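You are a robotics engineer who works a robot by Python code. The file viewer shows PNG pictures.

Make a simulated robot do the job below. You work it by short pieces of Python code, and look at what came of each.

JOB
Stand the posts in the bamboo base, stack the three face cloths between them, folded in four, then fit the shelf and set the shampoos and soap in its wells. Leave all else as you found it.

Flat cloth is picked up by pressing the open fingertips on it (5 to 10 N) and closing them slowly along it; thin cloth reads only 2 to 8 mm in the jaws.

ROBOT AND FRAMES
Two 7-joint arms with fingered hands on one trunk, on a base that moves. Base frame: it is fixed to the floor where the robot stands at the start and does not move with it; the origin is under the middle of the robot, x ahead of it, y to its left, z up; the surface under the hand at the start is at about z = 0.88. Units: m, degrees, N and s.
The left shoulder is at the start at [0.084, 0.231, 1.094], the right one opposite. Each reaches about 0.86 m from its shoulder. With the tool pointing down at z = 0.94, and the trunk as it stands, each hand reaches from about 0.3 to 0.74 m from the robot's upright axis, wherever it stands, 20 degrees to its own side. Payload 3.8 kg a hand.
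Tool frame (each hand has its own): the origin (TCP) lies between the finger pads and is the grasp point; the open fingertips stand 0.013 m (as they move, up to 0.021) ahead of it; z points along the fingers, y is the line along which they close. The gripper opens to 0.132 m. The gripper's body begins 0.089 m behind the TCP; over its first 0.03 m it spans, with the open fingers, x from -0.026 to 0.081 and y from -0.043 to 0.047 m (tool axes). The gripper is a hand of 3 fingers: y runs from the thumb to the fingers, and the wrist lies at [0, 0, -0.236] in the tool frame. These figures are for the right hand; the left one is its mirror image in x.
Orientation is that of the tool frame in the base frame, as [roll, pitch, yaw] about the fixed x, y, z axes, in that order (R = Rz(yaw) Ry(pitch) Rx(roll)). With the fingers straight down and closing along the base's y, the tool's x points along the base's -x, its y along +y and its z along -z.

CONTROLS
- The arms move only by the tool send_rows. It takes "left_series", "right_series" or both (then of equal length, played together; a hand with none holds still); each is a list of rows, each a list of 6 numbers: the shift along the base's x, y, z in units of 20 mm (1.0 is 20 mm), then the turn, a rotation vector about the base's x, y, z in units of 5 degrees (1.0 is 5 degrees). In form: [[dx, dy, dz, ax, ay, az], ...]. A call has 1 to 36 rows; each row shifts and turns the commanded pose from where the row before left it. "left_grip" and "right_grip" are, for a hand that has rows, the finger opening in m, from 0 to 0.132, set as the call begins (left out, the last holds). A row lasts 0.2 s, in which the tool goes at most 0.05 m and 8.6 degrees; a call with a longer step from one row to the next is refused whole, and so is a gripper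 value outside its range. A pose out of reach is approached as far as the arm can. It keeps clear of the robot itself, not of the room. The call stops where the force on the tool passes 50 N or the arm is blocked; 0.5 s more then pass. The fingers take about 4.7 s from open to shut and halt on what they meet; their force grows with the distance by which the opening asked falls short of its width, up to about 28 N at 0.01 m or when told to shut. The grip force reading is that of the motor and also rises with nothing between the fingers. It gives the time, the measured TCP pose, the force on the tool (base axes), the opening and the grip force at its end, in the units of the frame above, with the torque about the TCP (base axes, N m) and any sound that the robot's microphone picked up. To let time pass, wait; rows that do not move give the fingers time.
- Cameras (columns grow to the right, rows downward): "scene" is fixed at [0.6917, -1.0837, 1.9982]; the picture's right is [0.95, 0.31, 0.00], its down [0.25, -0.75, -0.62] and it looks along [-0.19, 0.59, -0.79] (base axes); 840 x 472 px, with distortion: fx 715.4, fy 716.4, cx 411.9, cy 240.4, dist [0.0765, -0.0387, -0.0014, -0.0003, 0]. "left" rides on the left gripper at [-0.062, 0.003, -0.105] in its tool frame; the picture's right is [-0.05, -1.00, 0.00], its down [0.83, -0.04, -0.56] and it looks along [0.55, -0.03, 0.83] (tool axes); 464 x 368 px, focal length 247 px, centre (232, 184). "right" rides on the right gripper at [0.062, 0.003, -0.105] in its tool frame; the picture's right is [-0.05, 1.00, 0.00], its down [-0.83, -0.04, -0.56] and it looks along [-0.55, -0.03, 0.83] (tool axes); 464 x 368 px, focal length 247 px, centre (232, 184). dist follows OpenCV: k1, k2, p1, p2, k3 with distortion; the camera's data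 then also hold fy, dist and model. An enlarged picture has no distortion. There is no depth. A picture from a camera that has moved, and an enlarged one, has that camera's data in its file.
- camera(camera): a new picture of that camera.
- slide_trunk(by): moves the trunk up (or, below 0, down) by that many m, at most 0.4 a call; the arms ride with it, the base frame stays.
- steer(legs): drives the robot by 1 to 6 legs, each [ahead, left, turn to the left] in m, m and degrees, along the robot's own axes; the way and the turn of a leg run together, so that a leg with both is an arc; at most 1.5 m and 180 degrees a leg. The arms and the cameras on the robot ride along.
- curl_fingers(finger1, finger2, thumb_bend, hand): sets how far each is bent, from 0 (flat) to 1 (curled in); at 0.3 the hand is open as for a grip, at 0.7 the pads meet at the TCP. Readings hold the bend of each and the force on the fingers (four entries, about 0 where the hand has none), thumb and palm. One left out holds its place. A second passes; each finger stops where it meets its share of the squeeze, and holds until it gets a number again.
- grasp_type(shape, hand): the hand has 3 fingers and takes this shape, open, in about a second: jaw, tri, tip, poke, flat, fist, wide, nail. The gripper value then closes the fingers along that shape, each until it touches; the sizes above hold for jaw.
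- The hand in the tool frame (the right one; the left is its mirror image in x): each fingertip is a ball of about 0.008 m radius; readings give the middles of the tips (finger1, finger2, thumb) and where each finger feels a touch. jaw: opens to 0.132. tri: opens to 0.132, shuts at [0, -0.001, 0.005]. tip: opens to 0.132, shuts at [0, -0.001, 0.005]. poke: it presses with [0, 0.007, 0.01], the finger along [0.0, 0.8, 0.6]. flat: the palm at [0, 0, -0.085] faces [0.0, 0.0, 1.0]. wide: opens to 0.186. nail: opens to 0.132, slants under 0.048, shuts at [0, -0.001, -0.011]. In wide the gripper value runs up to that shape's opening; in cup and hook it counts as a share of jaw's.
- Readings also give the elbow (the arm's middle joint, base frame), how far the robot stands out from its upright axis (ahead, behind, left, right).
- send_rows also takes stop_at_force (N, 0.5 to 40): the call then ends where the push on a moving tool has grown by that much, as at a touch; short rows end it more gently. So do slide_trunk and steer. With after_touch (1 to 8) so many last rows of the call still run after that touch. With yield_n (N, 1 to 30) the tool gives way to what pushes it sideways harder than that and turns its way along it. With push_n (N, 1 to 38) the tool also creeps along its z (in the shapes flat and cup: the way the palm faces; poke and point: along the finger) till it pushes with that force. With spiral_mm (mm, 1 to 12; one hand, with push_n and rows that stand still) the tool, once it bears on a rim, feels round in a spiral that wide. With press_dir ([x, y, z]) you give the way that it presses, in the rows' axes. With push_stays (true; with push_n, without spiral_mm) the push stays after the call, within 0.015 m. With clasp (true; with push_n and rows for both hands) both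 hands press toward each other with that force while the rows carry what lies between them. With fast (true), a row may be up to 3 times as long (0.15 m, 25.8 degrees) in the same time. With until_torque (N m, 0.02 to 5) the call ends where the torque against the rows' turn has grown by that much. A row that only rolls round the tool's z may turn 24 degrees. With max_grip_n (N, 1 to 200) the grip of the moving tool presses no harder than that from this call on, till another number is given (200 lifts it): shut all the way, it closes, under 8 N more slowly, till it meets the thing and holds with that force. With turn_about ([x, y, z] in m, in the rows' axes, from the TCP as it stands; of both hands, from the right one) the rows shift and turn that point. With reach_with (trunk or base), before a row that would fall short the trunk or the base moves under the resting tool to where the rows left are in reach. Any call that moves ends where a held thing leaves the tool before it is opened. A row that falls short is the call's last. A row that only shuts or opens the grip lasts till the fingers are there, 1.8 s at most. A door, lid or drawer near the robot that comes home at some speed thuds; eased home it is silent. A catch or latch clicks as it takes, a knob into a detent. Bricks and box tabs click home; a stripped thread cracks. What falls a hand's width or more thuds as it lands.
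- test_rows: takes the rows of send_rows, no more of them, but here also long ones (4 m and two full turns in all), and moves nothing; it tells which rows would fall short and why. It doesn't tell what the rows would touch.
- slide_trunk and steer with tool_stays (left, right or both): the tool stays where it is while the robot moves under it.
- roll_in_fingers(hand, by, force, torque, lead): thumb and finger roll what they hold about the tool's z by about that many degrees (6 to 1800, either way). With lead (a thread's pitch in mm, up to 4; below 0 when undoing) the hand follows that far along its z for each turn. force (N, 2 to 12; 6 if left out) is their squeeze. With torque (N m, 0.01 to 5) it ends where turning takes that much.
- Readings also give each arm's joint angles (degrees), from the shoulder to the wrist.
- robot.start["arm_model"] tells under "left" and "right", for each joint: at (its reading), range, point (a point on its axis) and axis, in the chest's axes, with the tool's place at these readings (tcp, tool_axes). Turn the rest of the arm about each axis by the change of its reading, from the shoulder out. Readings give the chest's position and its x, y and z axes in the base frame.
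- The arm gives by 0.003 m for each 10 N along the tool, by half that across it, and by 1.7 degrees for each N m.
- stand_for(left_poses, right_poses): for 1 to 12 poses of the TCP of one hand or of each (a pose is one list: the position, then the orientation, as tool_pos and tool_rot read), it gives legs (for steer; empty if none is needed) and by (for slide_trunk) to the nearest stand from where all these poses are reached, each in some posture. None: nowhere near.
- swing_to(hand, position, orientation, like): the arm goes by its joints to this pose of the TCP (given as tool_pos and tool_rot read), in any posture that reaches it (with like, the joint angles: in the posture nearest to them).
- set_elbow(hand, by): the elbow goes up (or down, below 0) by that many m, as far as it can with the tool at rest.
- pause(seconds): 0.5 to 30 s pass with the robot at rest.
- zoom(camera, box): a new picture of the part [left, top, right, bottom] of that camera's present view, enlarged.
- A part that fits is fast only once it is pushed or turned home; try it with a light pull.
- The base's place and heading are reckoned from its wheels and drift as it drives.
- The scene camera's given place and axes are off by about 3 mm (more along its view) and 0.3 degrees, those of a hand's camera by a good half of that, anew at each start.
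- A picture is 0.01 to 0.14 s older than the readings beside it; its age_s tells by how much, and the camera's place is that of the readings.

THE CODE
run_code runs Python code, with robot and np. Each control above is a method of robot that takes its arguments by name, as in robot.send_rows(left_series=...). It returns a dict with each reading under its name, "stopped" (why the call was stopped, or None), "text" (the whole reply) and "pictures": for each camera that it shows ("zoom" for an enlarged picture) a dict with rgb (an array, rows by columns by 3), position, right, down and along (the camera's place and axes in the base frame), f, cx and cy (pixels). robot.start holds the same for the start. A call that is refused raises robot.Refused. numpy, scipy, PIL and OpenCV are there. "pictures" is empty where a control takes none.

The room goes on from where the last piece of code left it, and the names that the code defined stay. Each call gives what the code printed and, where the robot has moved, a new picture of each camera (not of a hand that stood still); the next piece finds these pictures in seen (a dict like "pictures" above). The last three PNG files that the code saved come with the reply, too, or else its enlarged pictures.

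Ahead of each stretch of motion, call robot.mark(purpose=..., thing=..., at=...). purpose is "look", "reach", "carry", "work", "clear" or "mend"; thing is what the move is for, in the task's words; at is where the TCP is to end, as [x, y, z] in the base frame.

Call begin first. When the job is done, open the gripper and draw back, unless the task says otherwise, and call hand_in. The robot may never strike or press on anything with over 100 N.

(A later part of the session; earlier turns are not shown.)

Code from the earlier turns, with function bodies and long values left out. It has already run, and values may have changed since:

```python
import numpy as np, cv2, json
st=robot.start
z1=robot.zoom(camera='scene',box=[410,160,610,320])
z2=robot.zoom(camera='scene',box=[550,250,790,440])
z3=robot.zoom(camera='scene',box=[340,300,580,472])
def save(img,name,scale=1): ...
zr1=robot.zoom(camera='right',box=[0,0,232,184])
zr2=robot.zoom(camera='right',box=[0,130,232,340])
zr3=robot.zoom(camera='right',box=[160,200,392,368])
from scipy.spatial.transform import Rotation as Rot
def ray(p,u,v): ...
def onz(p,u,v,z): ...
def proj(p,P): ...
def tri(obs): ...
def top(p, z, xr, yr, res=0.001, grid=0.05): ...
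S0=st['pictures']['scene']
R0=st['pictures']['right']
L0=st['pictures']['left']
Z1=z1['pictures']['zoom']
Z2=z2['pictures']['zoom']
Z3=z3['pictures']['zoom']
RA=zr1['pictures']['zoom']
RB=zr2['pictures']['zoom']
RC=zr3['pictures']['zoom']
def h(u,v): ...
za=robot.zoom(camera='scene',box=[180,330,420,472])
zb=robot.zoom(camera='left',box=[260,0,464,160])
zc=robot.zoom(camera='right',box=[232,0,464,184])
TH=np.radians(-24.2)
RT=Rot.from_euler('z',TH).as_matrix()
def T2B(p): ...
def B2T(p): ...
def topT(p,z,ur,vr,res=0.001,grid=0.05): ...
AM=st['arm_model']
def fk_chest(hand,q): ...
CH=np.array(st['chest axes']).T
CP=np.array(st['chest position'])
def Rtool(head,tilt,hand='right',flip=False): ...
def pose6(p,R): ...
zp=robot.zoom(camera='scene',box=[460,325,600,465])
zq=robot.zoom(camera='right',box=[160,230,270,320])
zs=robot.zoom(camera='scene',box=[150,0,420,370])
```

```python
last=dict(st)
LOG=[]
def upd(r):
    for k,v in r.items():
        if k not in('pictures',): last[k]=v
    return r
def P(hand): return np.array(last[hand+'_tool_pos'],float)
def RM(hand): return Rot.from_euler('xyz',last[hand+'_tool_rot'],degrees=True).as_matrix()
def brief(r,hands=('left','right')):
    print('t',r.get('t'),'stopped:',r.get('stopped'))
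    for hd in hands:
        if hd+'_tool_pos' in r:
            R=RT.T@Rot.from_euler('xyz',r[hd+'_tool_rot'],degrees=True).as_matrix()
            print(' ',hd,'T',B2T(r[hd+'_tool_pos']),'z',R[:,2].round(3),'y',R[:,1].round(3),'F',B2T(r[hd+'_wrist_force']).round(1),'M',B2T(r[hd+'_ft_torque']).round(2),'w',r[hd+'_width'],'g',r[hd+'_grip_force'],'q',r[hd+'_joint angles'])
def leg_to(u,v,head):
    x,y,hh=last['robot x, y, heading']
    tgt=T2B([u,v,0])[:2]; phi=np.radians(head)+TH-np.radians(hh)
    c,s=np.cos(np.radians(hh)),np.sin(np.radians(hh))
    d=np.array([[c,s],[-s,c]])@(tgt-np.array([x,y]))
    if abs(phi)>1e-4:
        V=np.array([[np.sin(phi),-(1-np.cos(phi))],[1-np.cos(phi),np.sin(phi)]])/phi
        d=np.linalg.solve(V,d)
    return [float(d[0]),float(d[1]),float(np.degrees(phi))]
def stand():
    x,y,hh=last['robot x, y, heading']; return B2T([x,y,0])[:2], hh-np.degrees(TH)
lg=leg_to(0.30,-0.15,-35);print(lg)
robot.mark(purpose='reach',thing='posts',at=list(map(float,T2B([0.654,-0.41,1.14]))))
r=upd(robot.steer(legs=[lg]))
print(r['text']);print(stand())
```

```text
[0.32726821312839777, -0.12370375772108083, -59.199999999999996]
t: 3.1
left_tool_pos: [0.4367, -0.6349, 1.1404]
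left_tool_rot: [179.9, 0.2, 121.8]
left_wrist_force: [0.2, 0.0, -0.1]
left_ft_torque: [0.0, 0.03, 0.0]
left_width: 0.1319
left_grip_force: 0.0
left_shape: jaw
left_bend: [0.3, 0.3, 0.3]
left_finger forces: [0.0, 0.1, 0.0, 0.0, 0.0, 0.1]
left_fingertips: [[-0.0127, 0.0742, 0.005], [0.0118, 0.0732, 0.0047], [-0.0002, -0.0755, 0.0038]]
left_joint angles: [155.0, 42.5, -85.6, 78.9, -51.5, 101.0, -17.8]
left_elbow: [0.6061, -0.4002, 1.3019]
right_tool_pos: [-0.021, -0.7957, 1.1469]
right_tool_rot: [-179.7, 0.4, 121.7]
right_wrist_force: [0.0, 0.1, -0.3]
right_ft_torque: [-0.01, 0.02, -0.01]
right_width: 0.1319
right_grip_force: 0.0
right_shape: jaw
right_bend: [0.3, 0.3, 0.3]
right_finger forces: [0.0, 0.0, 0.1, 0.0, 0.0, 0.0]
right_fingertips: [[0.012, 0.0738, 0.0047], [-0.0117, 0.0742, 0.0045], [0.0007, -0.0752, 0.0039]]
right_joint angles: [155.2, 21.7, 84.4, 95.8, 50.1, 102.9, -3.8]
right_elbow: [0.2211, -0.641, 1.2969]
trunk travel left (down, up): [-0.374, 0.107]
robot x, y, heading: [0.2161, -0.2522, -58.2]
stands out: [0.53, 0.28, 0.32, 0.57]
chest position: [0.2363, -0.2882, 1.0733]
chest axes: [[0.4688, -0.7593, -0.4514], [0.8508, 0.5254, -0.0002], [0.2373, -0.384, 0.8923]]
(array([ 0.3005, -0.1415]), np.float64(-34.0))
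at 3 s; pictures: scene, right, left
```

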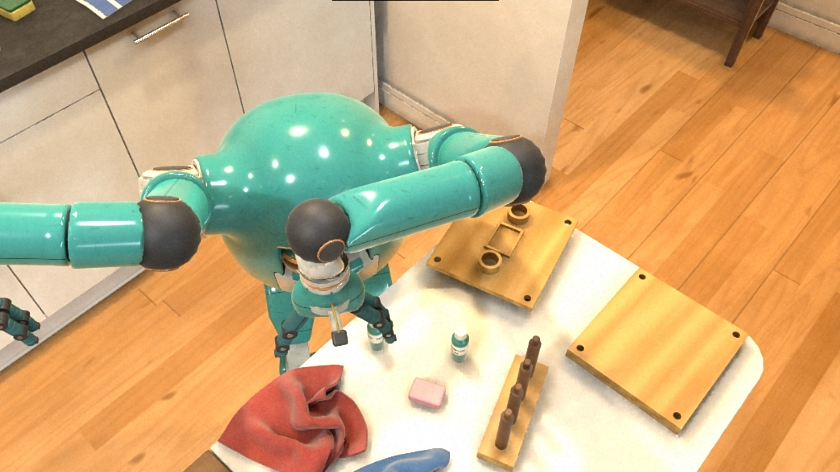

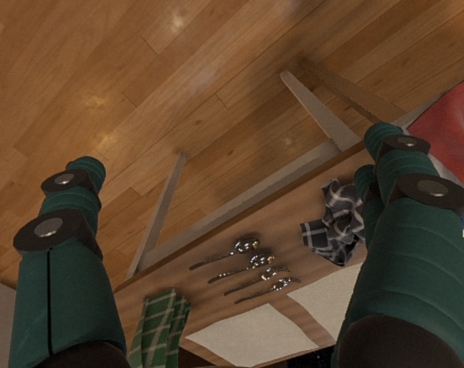

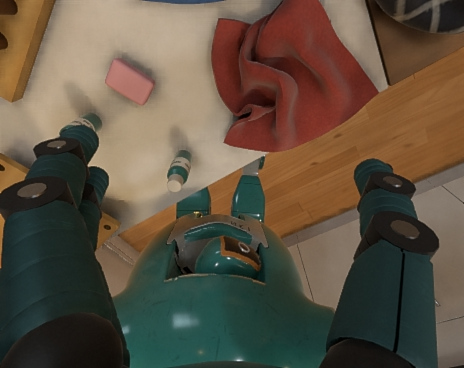

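```python
from scipy.spatial.transform import Slerp
from scipy.ndimage import gaussian_filter1d
def PT(hand): return B2T(P(hand))
def _dense(hand,wps,N=400,round_m=0.012,start=None):
    ps=[P(hand) if start is None else start[0]];Rs=[RM(hand) if start is None else start[1]]
    for w in wps:
        if isinstance(w,tuple): p,R=w
        else: p,R=w,None
        ps.append(T2B(p)); Rs.append(Rs[-1] if R is None else R)
    return np.array(ps),Rot.from_matrix(np.array(Rs))
def plan(wl=None,wr=None,v=0.04,w=7.0,n=None,smooth=0.5,ease=True):
    """waypoints in the table frame; with both hands the lists have equal length"""
    H={}
    if wl is not None: H['left']=_dense('left',wl)
    if wr is not None: H['right']=_dense('right',wr)
    m=len(next(iter(H.values()))[0])
    seg=np.zeros(m-1)
    for ps,Rs in H.values():
        seg=np.maximum(seg,np.maximum(np.linalg.norm(np.diff(ps,axis=0),axis=1)/v,np.degrees((Rs[1:]*Rs[:-1].inv()).magnitude())/w))
    seg=np.maximum(seg,1e-3); s=np.r_[0,np.cumsum(seg)]; L=s[-1]
    if n is None: n=int(np.ceil(L+(2 if ease and L>1.5 else 0)))
    n=max(n,1)
    sp=np.ones(n)
    if ease and n>=4: sp[0]=sp[-1]=0.33; sp[1]=sp[-2]=0.7
    tt=np.r_[0,np.cumsum(sp)]/sp.sum()*L
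    out={}
    for hd,(ps,Rs) in H.items():
        ds=np.linspace(0,L,600)
        dp=np.stack([np.interp(ds,s,ps[:,k]) for k in range(3)],1)
        if smooth and m>2:
            sg=smooth/L*600; pad=min(int(4*sg)+1,598)
            ext=np.vstack([2*dp[0]-dp[pad:0:-1],dp,2*dp[-1]-dp[-2:-pad-2:-1]])
            dp=gaussian_filter1d(ext,sg,axis=0)[pad:pad+600]; dp[0]=ps[0];dp[-1]=ps[-1]
        pp=np.stack([np.interp(tt,ds,dp[:,k]) for k in range(3)],1)
        RR=Slerp(s,Rs)(np.clip(tt,0,L))
        rows=np.hstack([np.diff(pp,axis=0)/0.02,np.degrees((RR[1:]*RR[:-1].inv()).as_rotvec())/5])
        out[hd+'_series']=[[round(float(x),4) for x in r] for r in rows]
    return out
def go(wl=None,wr=None,test=False,quiet=False,v=0.04,w=7.0,n=None,smooth=0.5,ease=True,hold=0,**kw):
    a=plan(wl,wr,v,w,n,smooth,ease)
    for k in a: a[k]+= [[0]*6]*hold
    if test:
        r=robot.test_rows(**a); print(len(next(iter(a.values()))),'rows;',r['text']); return r
    r=upd(robot.send_rows(**a,**kw)); LOG.append(r['text'])
    if not quiet: brief(r,[k[:-7] for k in a])
    return r
def mark(purpose,thing,at): robot.mark(purpose=purpose,thing=thing,at=[round(float(x),4) for x in T2B(at)])
def Rv(camdir,hand='left',tilt=0,tdir=None):
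    """tool down, camera side toward table heading camdir; fingertips lean by tilt toward heading tdir"""
    c=np.array([np.cos(np.radians(camdir)),np.sin(np.radians(camdir)),0])
    x=-c if hand=='left' else c
    z=np.array([0,0,-1.]);R=np.stack([x,np.cross(z,x),z],1)
    if tilt:
        d=np.array([np.cos(np.radians(tdir)),np.sin(np.radians(tdir)),0])
        R=Rot.from_rotvec(np.cross(z,d)*np.radians(tilt)).as_matrix()@R
    return RT@R
RP=Rv(-71.5)
posts=[B2T(p) for p in ([0.6977,-0.4749,1.0203],[0.6934,-0.5197,1.0201],[0.6894,-0.5643,1.0202],[0.6846,-0.6092,1.021])]
print(posts)
holes0={'FL':[1.053,0.156],'FR':[1.054,-0.047],'NL':[0.870,0.156],'NR':[0.870,-0.047]}
go([([*posts[0][:2],1.065],RP)],test=True)
go([([*posts[0][:2],1.065],RP),[*posts[0][:2],0.985],[*posts[0][:2],1.02],[1.053,0.156,1.02],[1.053,0.156,0.985]],test=True)
```

```text
[array([ 0.8311, -0.1472,  1.0203]), array([ 0.8455, -0.1898,  1.0201]), array([ 0.8601, -0.2321,  1.0202]), array([ 0.8742, -0.275 ,  1.021 ])]
10 rows; every row is in reach
left fingertips at the last pose, as now bent (base frame): [[0.77, -0.494, 1.06], [0.773, -0.47, 1.06], [0.623, -0.468, 1.061]]
24 rows; every row is in reach
left fingertips at the last pose, as now bent (base frame): [[1.097, -0.309, 0.98], [1.099, -0.285, 0.98], [0.95, -0.283, 0.981]]
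at 3 s; pictures: scene
```

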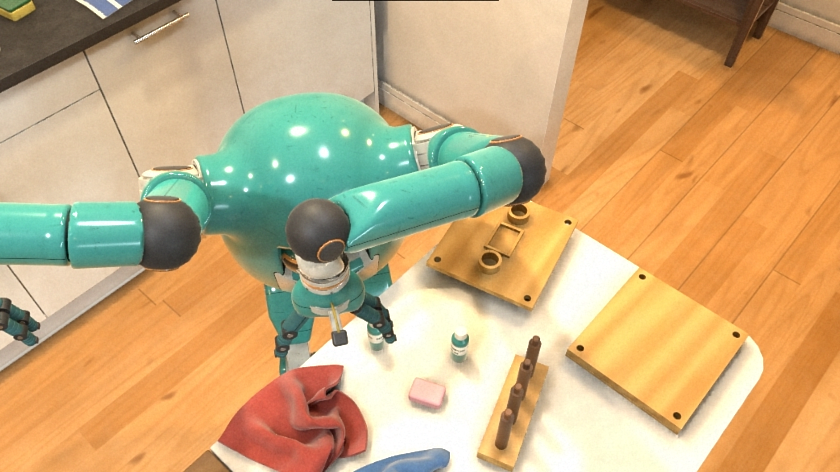

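```python
mark('reach','first post',[*posts[0][:2],0.985])
r=go([([0.80,-0.19,1.11],RP),([*posts[0][:2],1.065],RP)],left_grip=0.055)
print(r['text'])
```

```text
t 5.6 stopped: None
  left T [ 0.8315 -0.1473  1.0647] z [ 0.002  0.001 -1.   ] y [0.949 0.314 0.002] F [ 0.  -0.1  0.1] M [ 0.01 -0.01  0.  ] w 0.0545 g 0.1 q [136.0, 90.4, -79.2, 106.5, -63.4, 105.5, -78.3]
t: 5.6
left_tool_pos: [0.6981, -0.4752, 1.0647]
left_tool_rot: [179.9, 0.0, 84.1]
left_wrist_force: [0.0, -0.1, 0.1]
left_ft_torque: [0.01, -0.01, 0.0]
left_width: 0.0545
left_grip_force: 0.1
left_shape: jaw
left_bend: [0.54, 0.54, 0.53]
left_finger forces: [0.1, 0.0, 0.0, 0.1, 0.0, 0.1]
left_fingertips: [[-0.0119, 0.0347, 0.0055], [0.0124, 0.0348, 0.0066], [-0.0001, -0.0361, 0.0036]]
left_joint angles: [136.0, 90.4, -79.2, 106.5, -63.4, 105.5, -78.3]
left_elbow: [0.7591, -0.1979, 1.2092]
right_tool_pos: [-0.0208, -0.7962, 1.1467]
right_tool_rot: [-179.7, 0.3, 121.6]
right_wrist_force: [0.1, 0.0, -0.1]
right_ft_torque: [0.0, 0.02, 0.0]
right_width: 0.1319
right_grip_force: 0.0
right_shape: jaw
right_bend: [0.3, 0.3, 0.3]
right_finger forces: [0.1, 0.0, 0.0, 0.0, 0.1, 0.0]
right_fingertips: [[0.012, 0.0738, 0.0047], [-0.0117, 0.0742, 0.0045], [0.0007, -0.0752, 0.0039]]
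right_joint angles: [155.1, 21.7, 84.5, 95.9, 50.2, 102.8, -3.8]
right_elbow: [0.2211, -0.642, 1.2972]
left joints allow a turn about the tool's z of: [90.0, -250.0]
trunk travel left (down, up): [-0.374, 0.107]
robot x, y, heading: [0.2162, -0.2525, -58.2]
stands out: [0.52, 0.28, 0.56, 0.57]
chest position: [0.2367, -0.2888, 1.0739]
chest axes: [[0.4686, -0.7597, -0.4508], [0.851, 0.5251, -0.0002], [0.2369, -0.3835, 0.8926]]
at 6 s; pictures: scene, left
```

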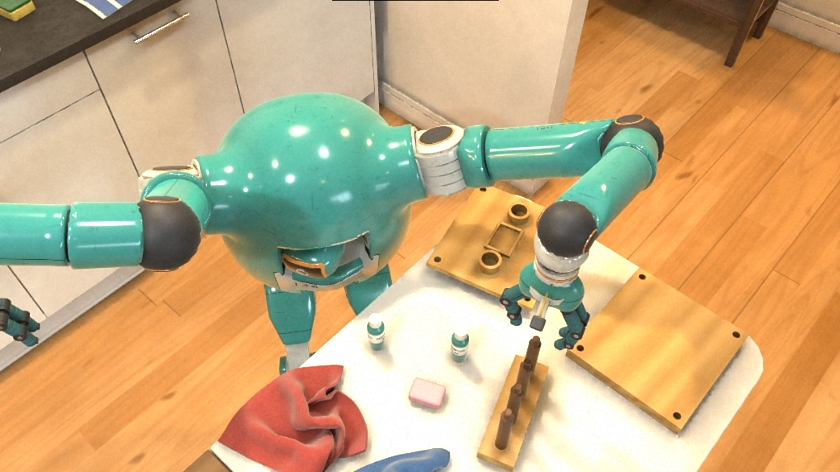

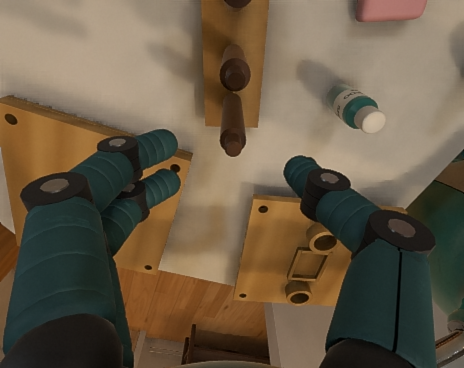

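```python
def zoom(cam,box): return robot.zoom(camera=cam,box=[int(round(b)) for b in box])['pictures']['zoom']
def cam(c): return robot.camera(camera=c)['pictures'][c]
def tipsB(hand): return P(hand)+np.array(last[hand+'_fingertips'])@RM(hand).T
def annotate(p,pts=(),circles=(),spheres=(),scale=2,gain=1.0,lines=()):
    im=np.clip(p['rgb'].astype(float)*gain,0,255).astype(np.uint8)
    im=cv2.resize(im,None,fx=scale,fy=scale,interpolation=cv2.INTER_CUBIC)
    def px(X): return (proj(p,X)+0.5)*scale-0.5
    for X in pts:
        u=px(X); cv2.drawMarker(im,(int(round(u[0])),int(round(u[1]))),(255,0,255),cv2.MARKER_CROSS,10,1)
    for X,rr in circles:
        a=np.linspace(0,2*np.pi,40); C=np.array(X)+rr*np.stack([np.cos(a),np.sin(a),0*a],1)
        cv2.polylines(im,[np.round(px(C)*8).astype(np.int32)],True,(0,255,0),1,cv2.LINE_AA,3)
    for X,rr in spheres:
        d=np.array(X)-p['position'];d/=np.linalg.norm(d);e1=np.cross(d,[0.3,0.5,0.1]);e1/=np.linalg.norm(e1);e2=np.cross(d,e1)
        a=np.linspace(0,2*np.pi,40); C=np.array(X)+rr*(np.outer(np.cos(a),e1)+np.outer(np.sin(a),e2))
        cv2.polylines(im,[np.round(px(C)*8).astype(np.int32)],True,(255,255,0),1,cv2.LINE_AA,3)
    for Ls in lines:
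        cv2.polylines(im,[np.round(px(np.array(Ls))*8).astype(np.int32)],False,(0,255,255),1,cv2.LINE_AA,3)
    return im
L1=seen['left']
A=zoom('left',[130,40,340,206]);B=zoom('left',[180,50,310,160]);
save(annotate(A,circles=[(T2B(p),0.006) for p in posts[:2]],spheres=[(t,0.008) for t in tipsB('left')],gain=1.4),'a.png')
save(annotate(B,gain=1.6),'b.png')
C=zoom('scene',[480,280,610,380])
save(annotate(C,spheres=[(t,0.008) for t in tipsB('left')],scale=1),'c.png')
```

```text
at 6 s; pictures: a.png, b.png, c.png
```

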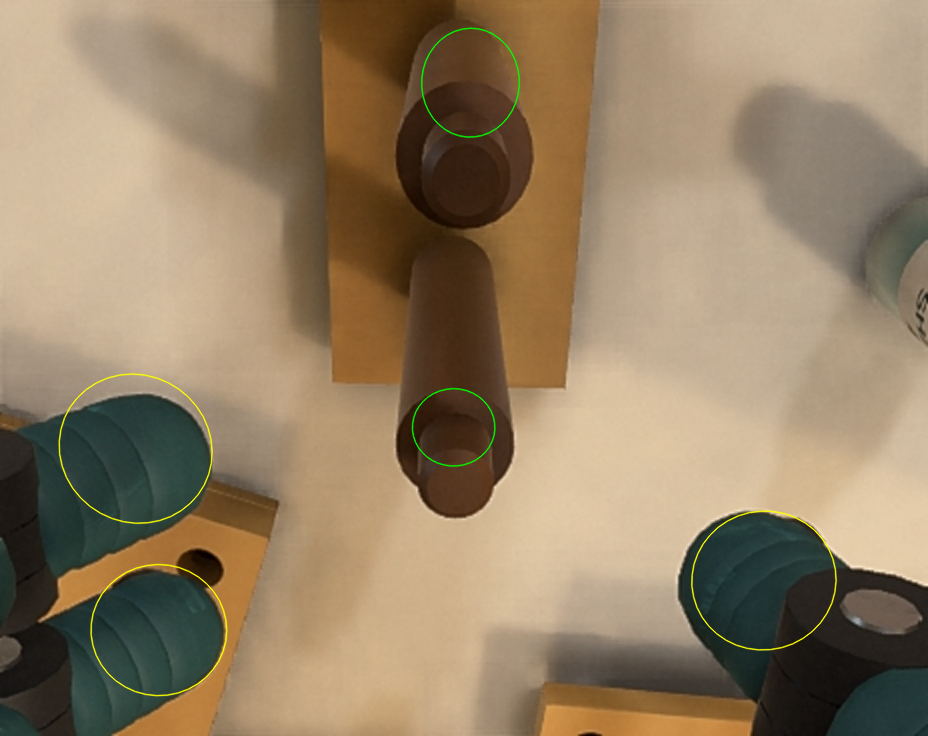

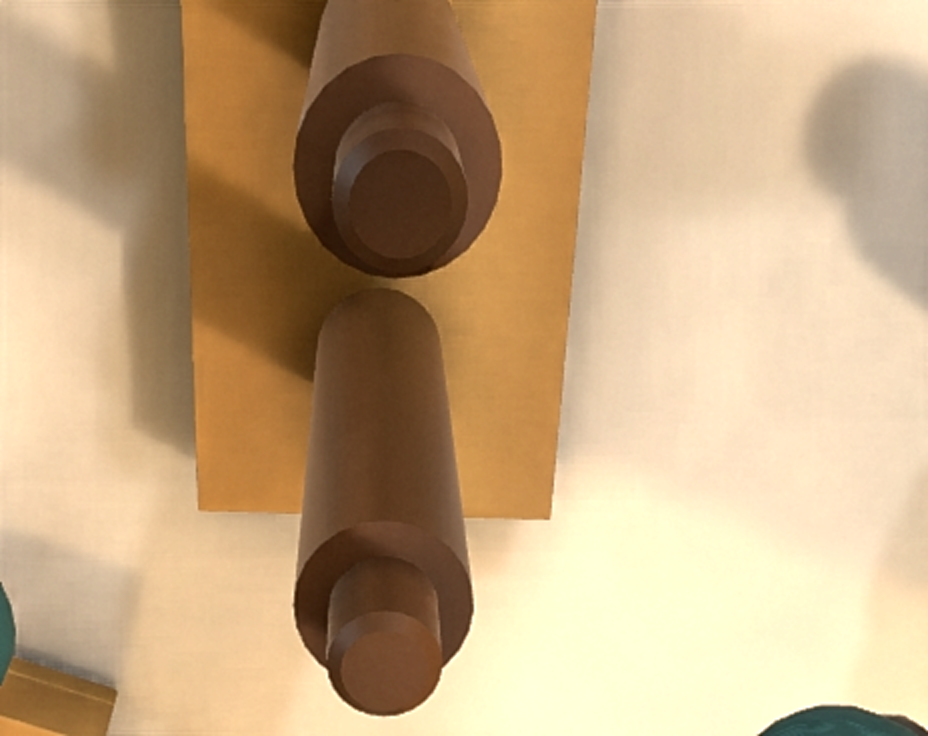

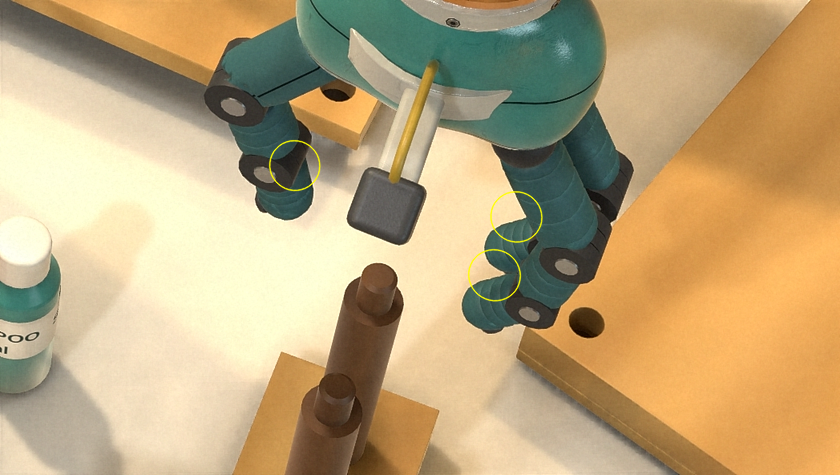

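```python
def onT(p,u,v,z,s=2): return B2T(onz(p,(u+0.5)/s-0.5,(v+0.5)/s-0.5,z))
for z in (1.015,1.018,1.021,1.024):
    a=onT(B,384,668,z);b=onT(B,399,204,z);print(z,a,b,np.linalg.norm(a-b),'top face d',np.linalg.norm(onT(B,342,668,z)-onT(B,427,668,z)),'tenon d',np.linalg.norm(onT(B,328,660,z-0.0015)-onT(B,441,660,z-0.0015)))
for z in (1.000,1.003,1.006,1.009):
    a=onT(B,383,520,z);b=onT(B,399,54,z);c=onT(B,397,277,z);print(z,a,(b+c)/2,np.linalg.norm(b-c),np.linalg.norm(onT(B,294,606,z)-onT(B,473,606,z)))
for z in (0.895,0.90,0.905,0.91):
    print(z,onT(B,379,289,z),np.linalg.norm(onT(B,316,340,z)-onT(B,441,340,z)),'rack w',np.linalg.norm(onT(B,199,510,z)-onT(B,551,519,z)))
print('NR hole',[onT(A,200,567,z) for z in(0.90,0.905,0.91)])
print('base corner',onT(A,277,500,0.88),onT(A,274,535,0.90))
```

```text
1.015 [ 0.8263 -0.1361  1.015 ] [ 0.8415 -0.1783  1.015 ] 0.044850633802240594 top face d 0.008737530931908133 tenon d 0.011693912389126078
1.018 [ 0.8269 -0.1374  1.018 ] [ 0.8417 -0.1788  1.018 ] 0.04397974770899301 top face d 0.008567870137113921 tenon d 0.011469029458565871
1.021 [ 0.8274 -0.1388  1.021 ] [ 0.842  -0.1794  1.021 ] 0.04310886161574582 top face d 0.008398209342319577 tenon d 0.01124414652800575
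1.024 [ 0.8279 -0.1401  1.024 ] [ 0.8422 -0.1799  1.024 ] 0.04223797552249833 top face d 0.008228548547525305 tenon d 0.011019263597445669
1.0 [ 0.8301 -0.1455  1.    ] [ 0.8415 -0.1784  1.    ] 0.019714979574161934 0.019733675850651465
1.003 [ 0.8305 -0.1465  1.003 ] [ 0.8417 -0.1789  1.003 ] 0.01936604188258388 0.019384407251524734
1.006 [ 0.831  -0.1476  1.006 ] [ 0.8419 -0.1794  1.006 ] 0.019017104191005905 0.01903513865239825
1.009 [ 0.8314 -0.1487  1.009 ] [ 0.8422 -0.1799  1.009 ] 0.0186681664994278 0.01868587005327173
0.895 [ 0.83   -0.1438  0.895 ] 0.02035733003614683 rack w 0.06085055602409682
0.9 [ 0.8304 -0.1449  0.9   ] 0.019986522567364703 rack w 0.05974216702547941
0.905 [ 0.8309 -0.146   0.905 ] 0.01961571509858239 rack w 0.05863377802686199
0.91 [ 0.8313 -0.1472  0.91  ] 0.019244907629800148 rack w 0.05752538902824451
NR hole [array([ 0.8643, -0.0342,  0.9   ]), array([ 0.8641, -0.0374,  0.905 ]), array([ 0.8639, -0.0406,  0.91  ])]
base corner [ 0.8495 -0.0519  0.88  ] [ 0.8476 -0.0518  0.9   ]
at 6 s; pictures: none, as the robot has not moved
```

```python
g1=np.array([0.8249,-0.1374,0.962])
mark('reach','first post',g1)
r=go([([g1[0],g1[1],1.035],RP),(g1,RP)],v=0.03,left_grip=0.045)
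r=upd(robot.send_rows(left_series=[[0]*6],left_grip=0.0));brief(r,['left'])
print(r['left_fingertips'],r['left_finger forces'])
```

```text
t 7.2 stopped: None
  left T [ 0.8249 -0.1378  0.9618] z [-0.004 -0.003 -1.   ] y [ 0.947  0.321 -0.005] F [0.1 0.  0. ] M [-0.02  0.01  0.  ] w 0.0461 g 0.1 q [127.3, 95.4, -85.7, 118.6, -70.0, 90.5, -76.9]
t 9.3 stopped: None
  left T [ 0.8248 -0.1379  0.9621] z [-0.002 -0.004 -1.   ] y [ 0.947  0.321 -0.003] F [0.3 0.3 0. ] M [-0.02 -0.02  0.  ] w 0.0125 g 28.0 q [127.3, 95.4, -85.6, 118.6, -70.0, 90.5, -76.9]
[[-0.012, 0.0114, 0.0046], [0.013, 0.0099, 0.0033], [0.0002, -0.0143, 0.0036]] [13.8, 12.9, 0.0, 0.1, 24.6, 0.0]
at 9 s; pictures: scene, left
```

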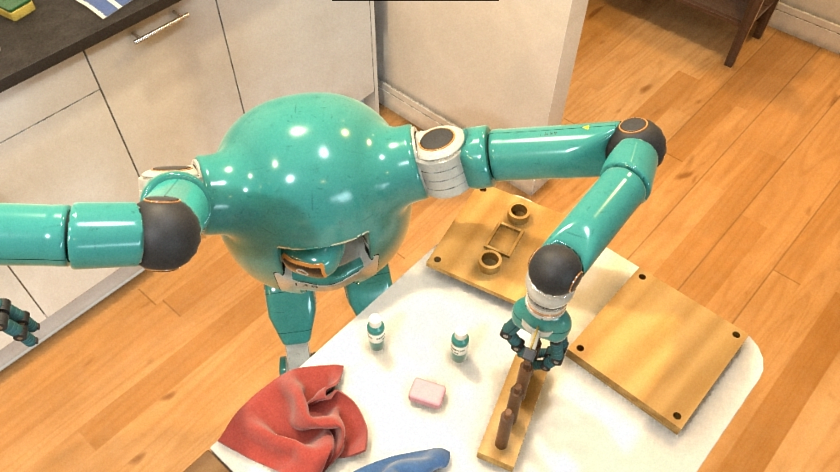

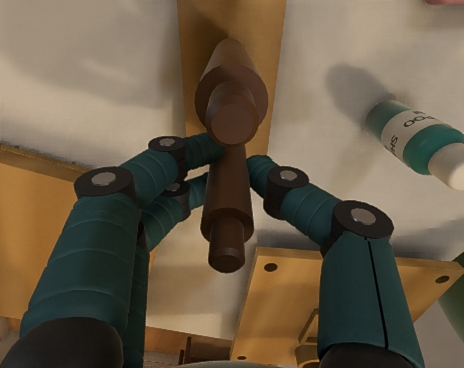

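```python
Lg=seen['left']
for nm,q in (('FR',(11,119)),('NL',(148,267))): print(nm,onT(L1,*q,0.90,1))
p0=PT('left')
mark('carry','first post',[1.047,0.168,0.962])
r=go([(p0+[0,0,0.03],RP)],v=0.012,stop_at_force=12)
if not r['stopped']:
    r=go([(p0+[0.01,0.02,0.045],RP),([1.03,0.15,1.005],RP),([1.047,0.166,0.996],RP)],v=0.04)
print(r['left_fingertips'],r['left_finger forces'])
```

```text
FR [ 1.0504 -0.0291  0.9   ]
NL [0.8599 0.1718 0.9   ]
t 11.0 stopped: None
  left T [ 0.8249 -0.138   0.9923] z [-0.002  0.007 -1.   ] y [ 0.947  0.321 -0.   ] F [-0.1 -0.  -0.1] M [-0.01 -0.01  0.  ] w 0.0122 g 28.5 q [129.7, 94.5, -83.2, 116.0, -67.5, 95.5, -76.9]
t 13.9 stopped: None
  left T [1.0471 0.1656 0.996 ] z [ 0.004 -0.002 -1.   ] y [0.951 0.311 0.003] F [-0.1 -0.  -0.3] M [-0.01 -0.02  0.  ] w 0.0122 g 27.9 q [120.6, 101.5, -89.7, 50.4, -78.7, 100.6, -152.2]
[[-0.012, 0.0114, 0.0046], [0.013, 0.0099, 0.0033], [0.0002, -0.0143, 0.0036]] [14.2, 13.0, 0.0, 0.0, 25.2, 0.0]
at 14 s; pictures: scene, left
```

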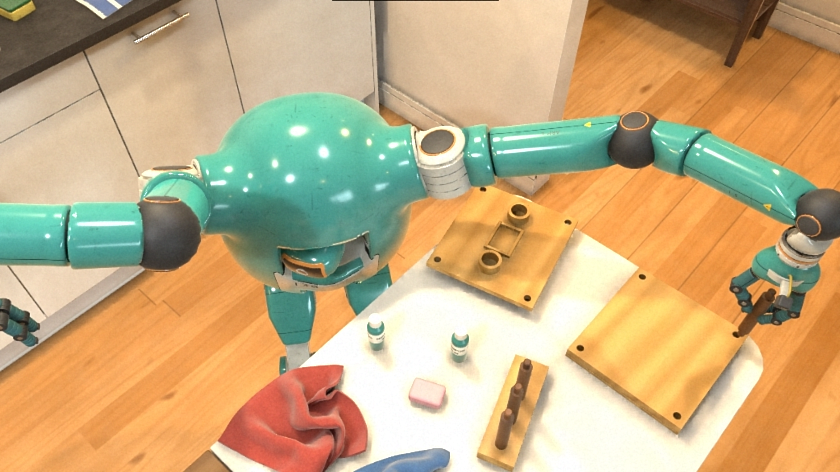

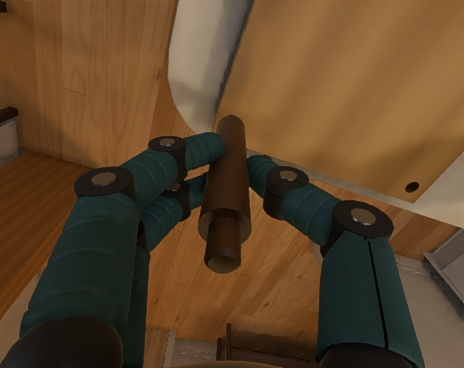

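```python
L2=seen['left']
A=zoom('left',[190,90,280,162]);B=zoom('left',[180,195,280,280]);C=zoom('scene',[690,280,810,360]);D=zoom('left',[370,155,450,218])
save(annotate(A,gain=1.6),'a.png');save(annotate(B,gain=2),'b.png');save(annotate(C,scale=1),'c.png')
```

```text
at 14 s; pictures: a.png, b.png, c.png
```

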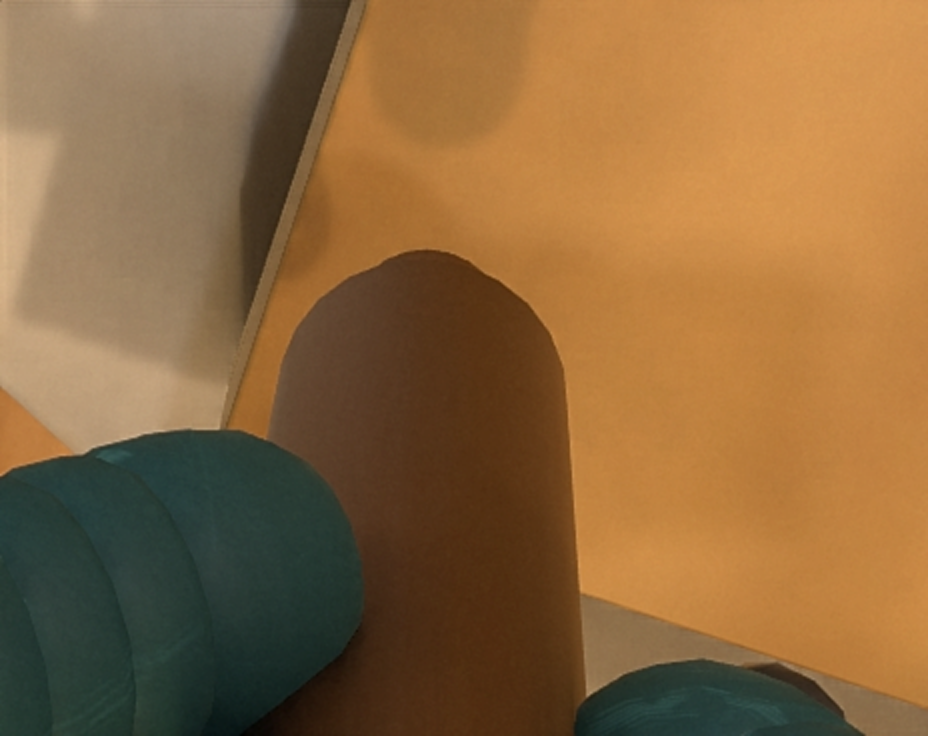

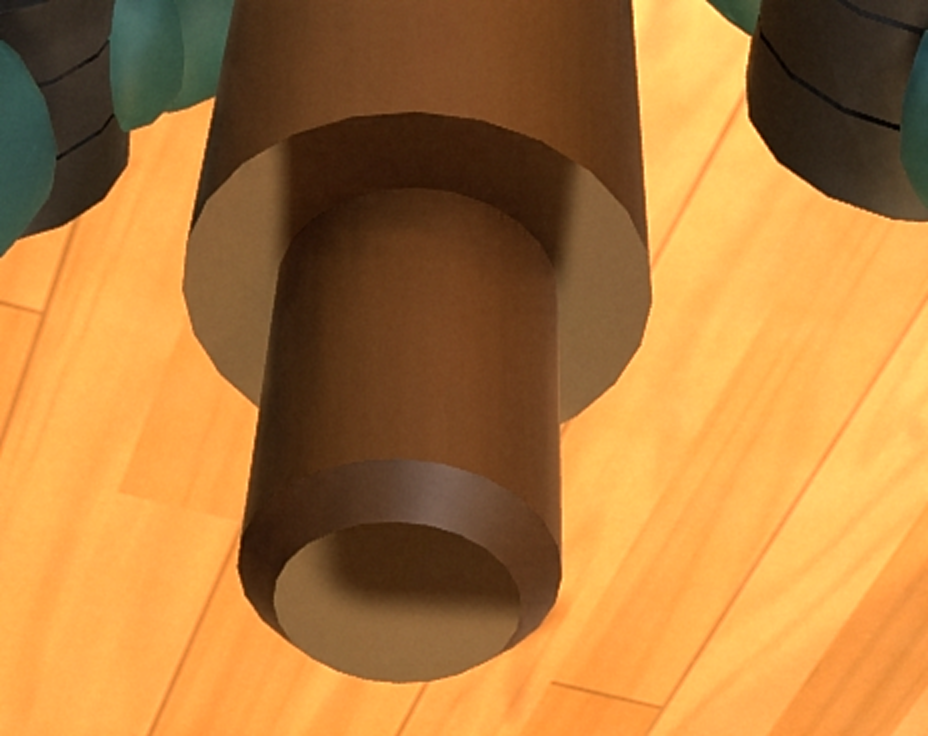

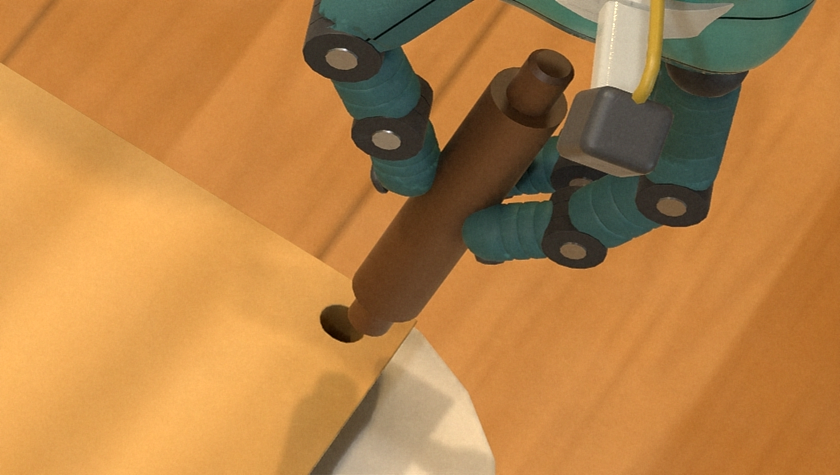

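```python
from scipy.optimize import least_squares
def rayT(p,u,v,s=2):
    o,d=ray(p,(u+0.5)/s-0.5,(v+0.5)/s-0.5); return B2T(o),B2T(d)
def fit_post(obs,x0,Lb=0.10):
    # obs: (pic,u,v,s_along_from_bottom_shoulder,r); x=(bottom centre xyz, ax, ay)
    rs=[(rayT(p,u,v),s,r) for p,u,v,s,r in obs]
    def f(x):
        a=np.array([x[3],x[4],1]);a/=np.linalg.norm(a);out=[]
        for (o,d),s,r in rs:
            if s is None:
                n=np.cross(d,a);n/=np.linalg.norm(n);out.append(abs((x[:3]-o)@n)-r)
            else:
                c=x[:3]+a*s;t=((c-o)@a)/(d@a);out.append(np.linalg.norm(o+t*d-c)-r)
        return np.array(out)*1000
    return least_squares(f,x0)
obs=[(B,*q,0.10,0.01) for q in [(415,113),(287,139),(186,283),(220,370),(575,160),(651,290),(613,385),(230,181),(625,208)]]
obs+=[(A,*q,0.0,0.01) for q in [(322,297),(366,270),(510,285),(545,323),(296,330)]]
obs+=[(A,*q,None,0.01) for q in [(272,425),(570,450),(580,620)]]
s=fit_post(obs,np.array([1.047,0.166,0.933,0,0]));print(s.x,np.degrees(s.x[3:]),s.fun.round(2))
xb=s.x
# base geometry from scene zoom
for z in (0.90,):
    H={k:B2T(onz(Z2,*q,z)) for k,q in dict(NR=(202,245),FR=(440,412),FL=(586,210),NL=(356,66.5)).items()};print(H)
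    print([np.linalg.norm(H[a]-H[b]) for a,b in(('NR','FR'),('FR','FL'),('FL','NL'),('NL','NR'))])
    print('corners',[B2T(onz(Z2,*q,z)) for q in[(169,249),(448,443),(616,209),(349,43)]])
    print('hole dia',np.linalg.norm(onz(C,320,322,z)-onz(C,362,325,z)))
for z in (0.898,0.90,0.902):
    print(z,'far edge',onT(A,367,3,z),onT(A,229,427,z),'left edge',onT(A,582,594,z),onT(A,926,707,z),'NL',onT(L2,412,187,z,1))
save(annotate(D),'a.png')
```

```text
[1.047  0.168  0.9339 0.0139 0.0088] [0.7982 0.5066] [ 0.01  0.03 -0.01  0.06  0.05 -0.05  0.04 -0.06  0.04 -0.   -0.05  0.11
  0.01 -0.01 -0.1  -0.09 -0.15]
{'NR': array([ 0.8698, -0.0465,  0.9   ]), 'FR': array([ 1.0544, -0.0453,  0.9   ]), 'FL': array([1.0532, 0.159 , 0.9   ]), 'NL': array([0.8686, 0.1574, 0.9   ])}
[np.float64(0.1845839121328269), np.float64(0.20431246434643452), np.float64(0.18456914438747193), np.float64(0.20386989964960736)]
corners [array([ 0.8548, -0.0645,  0.9   ]), array([ 1.069 , -0.0609,  0.9   ]), array([1.0684, 0.1739, 0.9   ]), array([0.8533, 0.1727, 0.9   ])]
hole dia 0.012166684492802692
0.898 far edge [1.0578 0.1526 0.898 ] [1.0568 0.1891 0.898 ] left edge [1.0229 0.1925 0.898 ] [0.9896 0.1916 0.898 ] NL [0.8535 0.172  0.898 ]
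0.9 far edge [1.0579 0.1522 0.9   ] [1.0569 0.1883 0.9   ] left edge [1.0233 0.1917 0.9   ] [0.9903 0.1907 0.9   ] NL [0.8557 0.1714 0.9   ]
0.902 far edge [1.058  0.1517 0.902 ] [1.057  0.1875 0.902 ] left edge [1.0238 0.1909 0.902 ] [0.9911 0.1899 0.902 ] NL [0.8578 0.1708 0.902 ]
at 14 s; pictures: a.png
```

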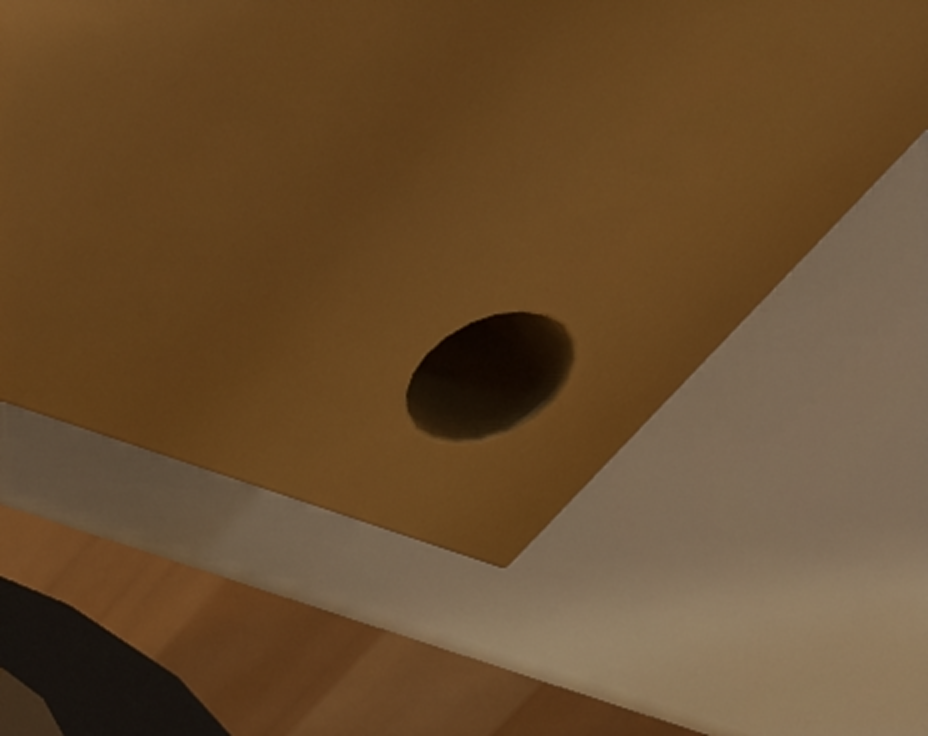

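```python
Hs=np.array([1.0532,0.159,0.9])
print(proj(C,T2B(Hs)),proj(C,T2B(Hs+[0.0045,-0.0086,0.016])))
def post_target(x,hole,ztip,hand='left'):
    """TCP pose that puts the tenon tip at hole,ztip with the post upright"""
    a=np.array([x[3],x[4],1]);a/=np.linalg.norm(a)
    tip=x[:3]-0.016*a
    dR=Rot.from_rotvec(np.cross(a,[0,0,1])).as_matrix()
    p=np.array([hole[0],hole[1],ztip])+dR@(PT(hand)-tip)
    return p,RT@dR@RT.T@RM(hand)
hFL=np.array([1.0423,0.1765])
p,R=post_target(xb,hFL,0.906);print(p)
mark('carry','first post',p-[0,0,0.02])
r=go([(p,R)],v=0.008)
A=zoom('left',[190,90,280,162]);C=zoom('scene',[700,300,780,355]);B=zoom('left',[180,195,280,280])
save(annotate(A,gain=1.6),'a.png');save(annotate(C,scale=1),'c.png')
```

```text
[343.0002 323.4619] [362.7283 323.0949]
[1.0416 0.1735 0.9841]
t 15.1 stopped: None
  left T [1.0415 0.1737 0.9835] z [ 0.011  0.005 -1.   ] y [0.95  0.312 0.012] F [ 0.1  0.2 -0.1] M [-0.02  0.01  0.  ] w 0.0122 g 28.3 q [118.8, 104.1, -90.2, 54.6, -77.8, 98.2, -151.1]
at 15 s; pictures: scene, left, a.png, c.png
```

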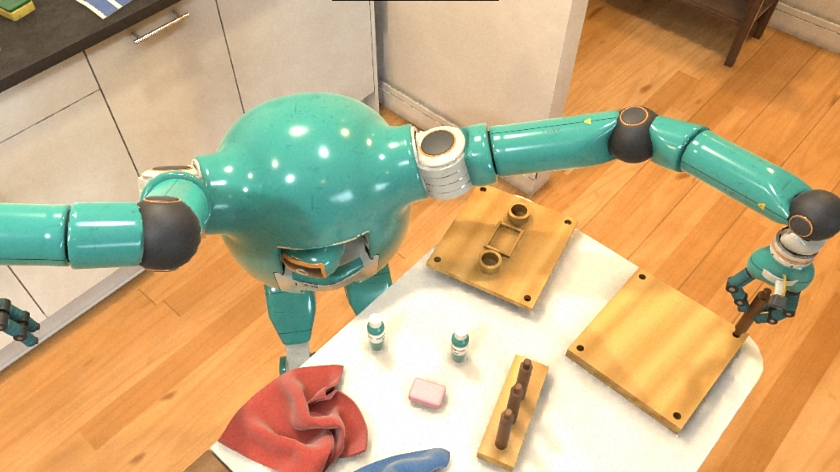

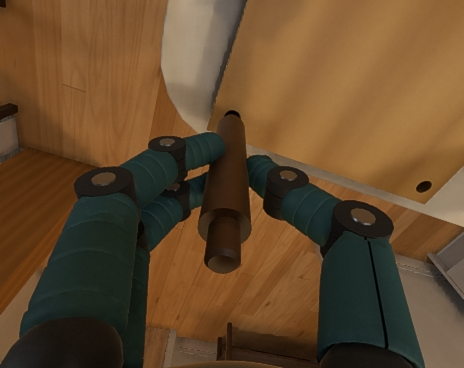

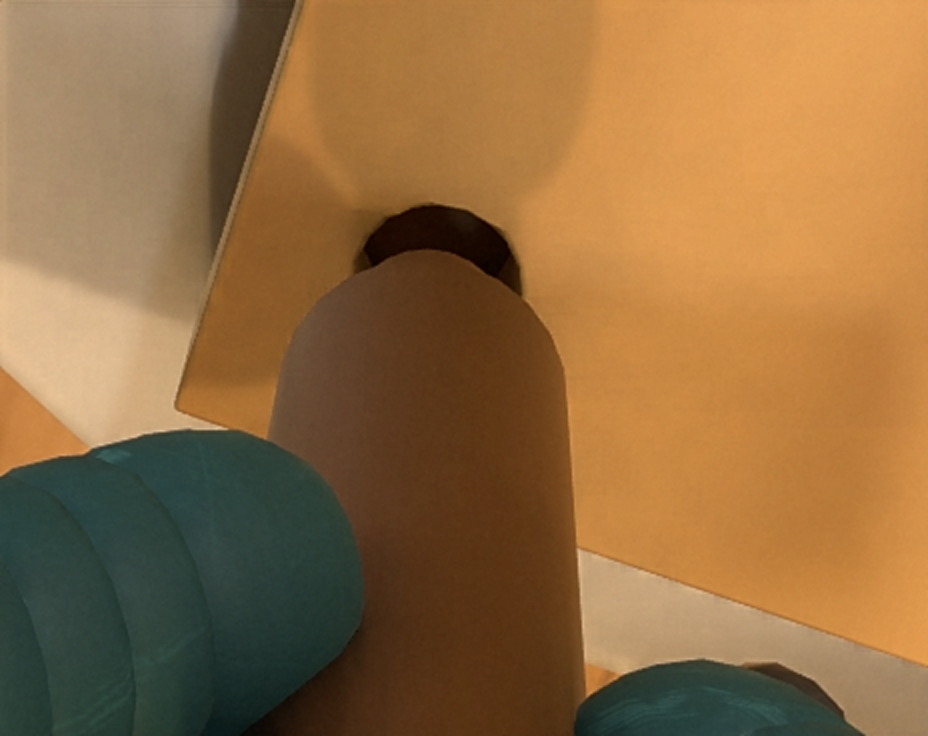

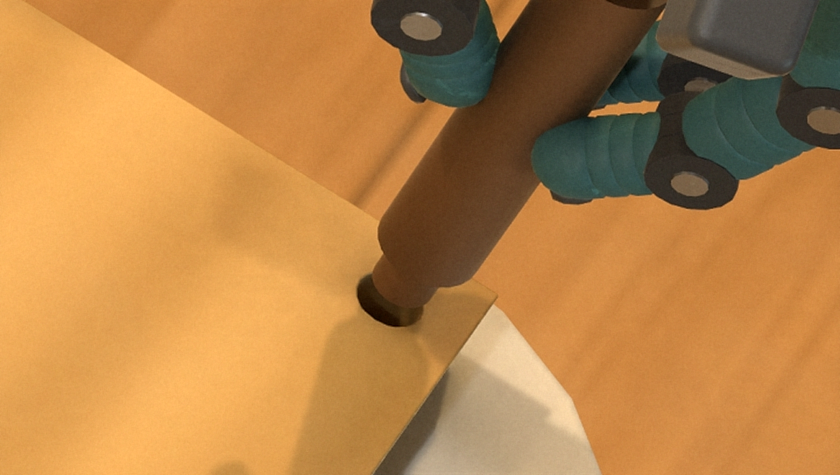

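```python
p0=PT('left')+[-0.0002,-0.0016,0]
mark('work','first post',p0-[0,0,0.02])
r=go([p0-[0,0,0.001],p0-[0,0,0.024]],v=0.003,stop_at_force=8,ease=False,smooth=0)
print(r['text'][:900])
A=zoom('left',[190,90,280,162]);C=zoom('scene',[700,300,780,355])
save(annotate(A,gain=1.6),'a.png');save(annotate(C,scale=1),'c.png')
```

```text
t 17.8 stopped: stopped in row 9 (left hand): the force on the tool changed by as much as was asked; the commanded pose now lies on the row's line, as far along as the tool got
  left T [1.0412 0.1719 0.9637] z [ 0.013  0.006 -1.   ] y [0.95  0.311 0.014] F [0.4 0.2 2.6] M [-0.01 -0.02  0.  ] w 0.0125 g 28.2 q [115.9, 104.9, -91.0, 57.1, -75.7, 94.7, -150.2]
t: 17.8
left_tool_pos: [1.0202, -0.27, 0.9637]
left_tool_rot: [179.2, -0.1, 83.9]
left_wrist_force: [0.4, 0.0, 2.6]
left_ft_torque: [-0.02, -0.01, 0.0]
left_width: 0.0125
left_grip_force: 28.2
left_shape: jaw
left_bend: [0.68, 0.69, 0.65]
left_finger forces: [15.6, 13.6, 0.0, 0.0, 26.2, 0.0]
left_fingertips: [[-0.012, 0.0114, 0.0046], [0.013, 0.0099, 0.0033], [0.0002, -0.0143, 0.0036]]
left_touch: [[-0.0079, 0.0081, 0.0047], [0.008, 0.0072, 0.0034], [-0.0008, -0.0095, 0.0027]]
left_joint angles: [115.9, 104.9, -91.0, 57.1, -75.7, 94.7, -150.2]
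left_elbow: [0.7609, -0.1202, 1.1651]
right_tool_pos: [-0.0213, -0.7961, 1.1466]
right_tool_rot: [-179.7, 0.3, 121.6]
right_wrist_force: [-0.1, -0.1, -0.2]
right_ft_torque: [0.04, -0.02, 0.0]
right_width: 0.1319
right_grip_force: 0.0
right_shape: jaw
right_bend: [0.3, 0.3, 0.3]
right_finger forces: [0.0, 0.1, 0.0, 0.1, 0.0, 0.1]
right_fingertips: [
at 18 s; pictures: scene, left, a.png, c.png
```

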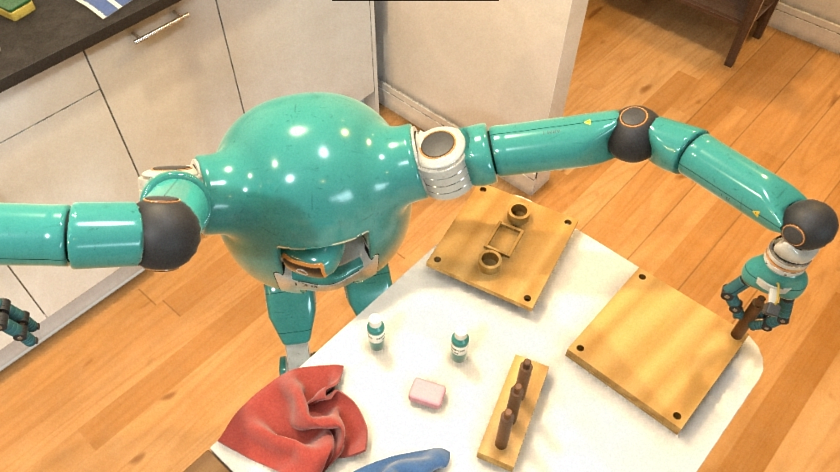

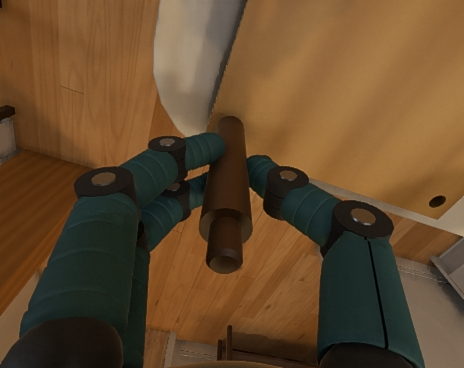

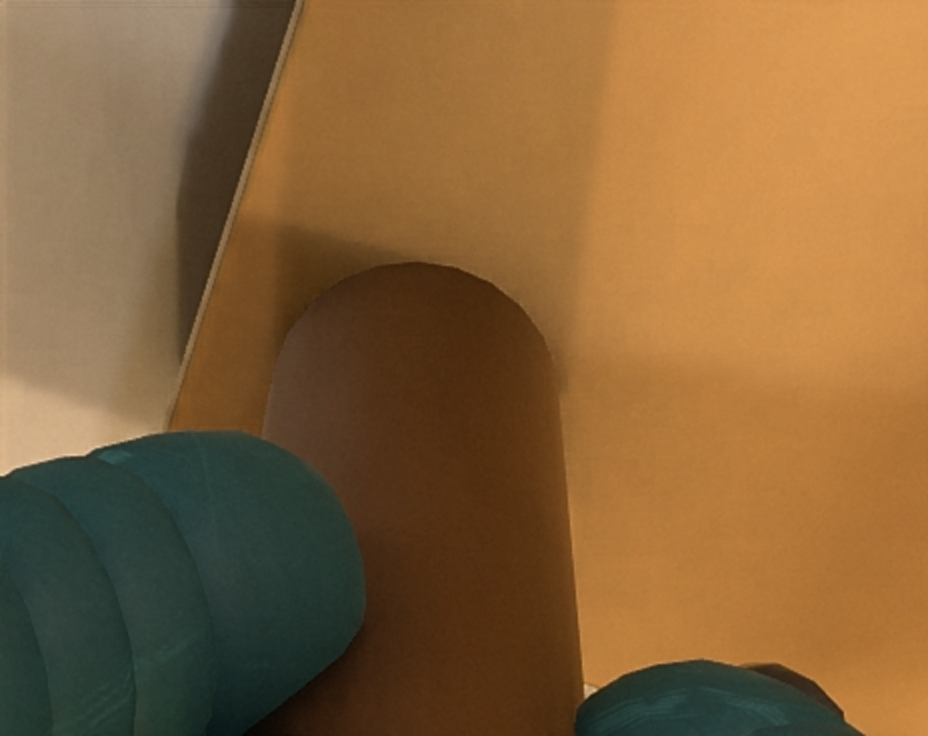

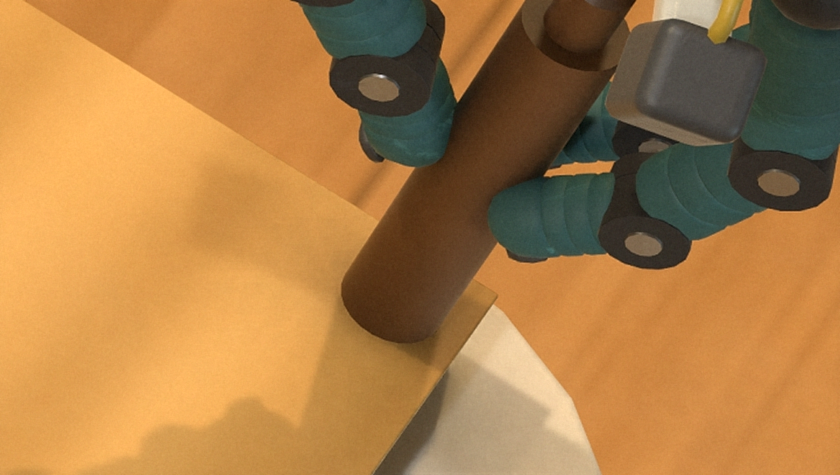

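```python
r=upd(robot.send_rows(left_series=[[0]*6]*5,push_n=20));brief(r,['left']);print(r['text'].split('\n')[0])
p0=PT('left')
r=go([[p0[0],p0[1],0.9665]],v=0.001,ease=False,stop_at_force=None) if False else None
print([l for l in last['text'].split('\n') if 'mean' in l or 'sound' in l or 'push' in l])
```

```text
t 19.0 stopped: None
  left T [1.0409 0.1719 0.9624] z [ 0.02   0.001 -1.   ] y [0.95  0.312 0.019] F [-0.1  1.5 19.8] M [-0.01 -0.04  0.  ] w 0.013 g 27.5 q [115.3, 105.1, -90.9, 57.3, -75.3, 93.9, -150.2]
t: 19.0
['left_mean force: [0.29, 0.77, 15.0]', 'right_mean force: [0.13, 0.0, -0.25]']
at 19 s; pictures: scene
```

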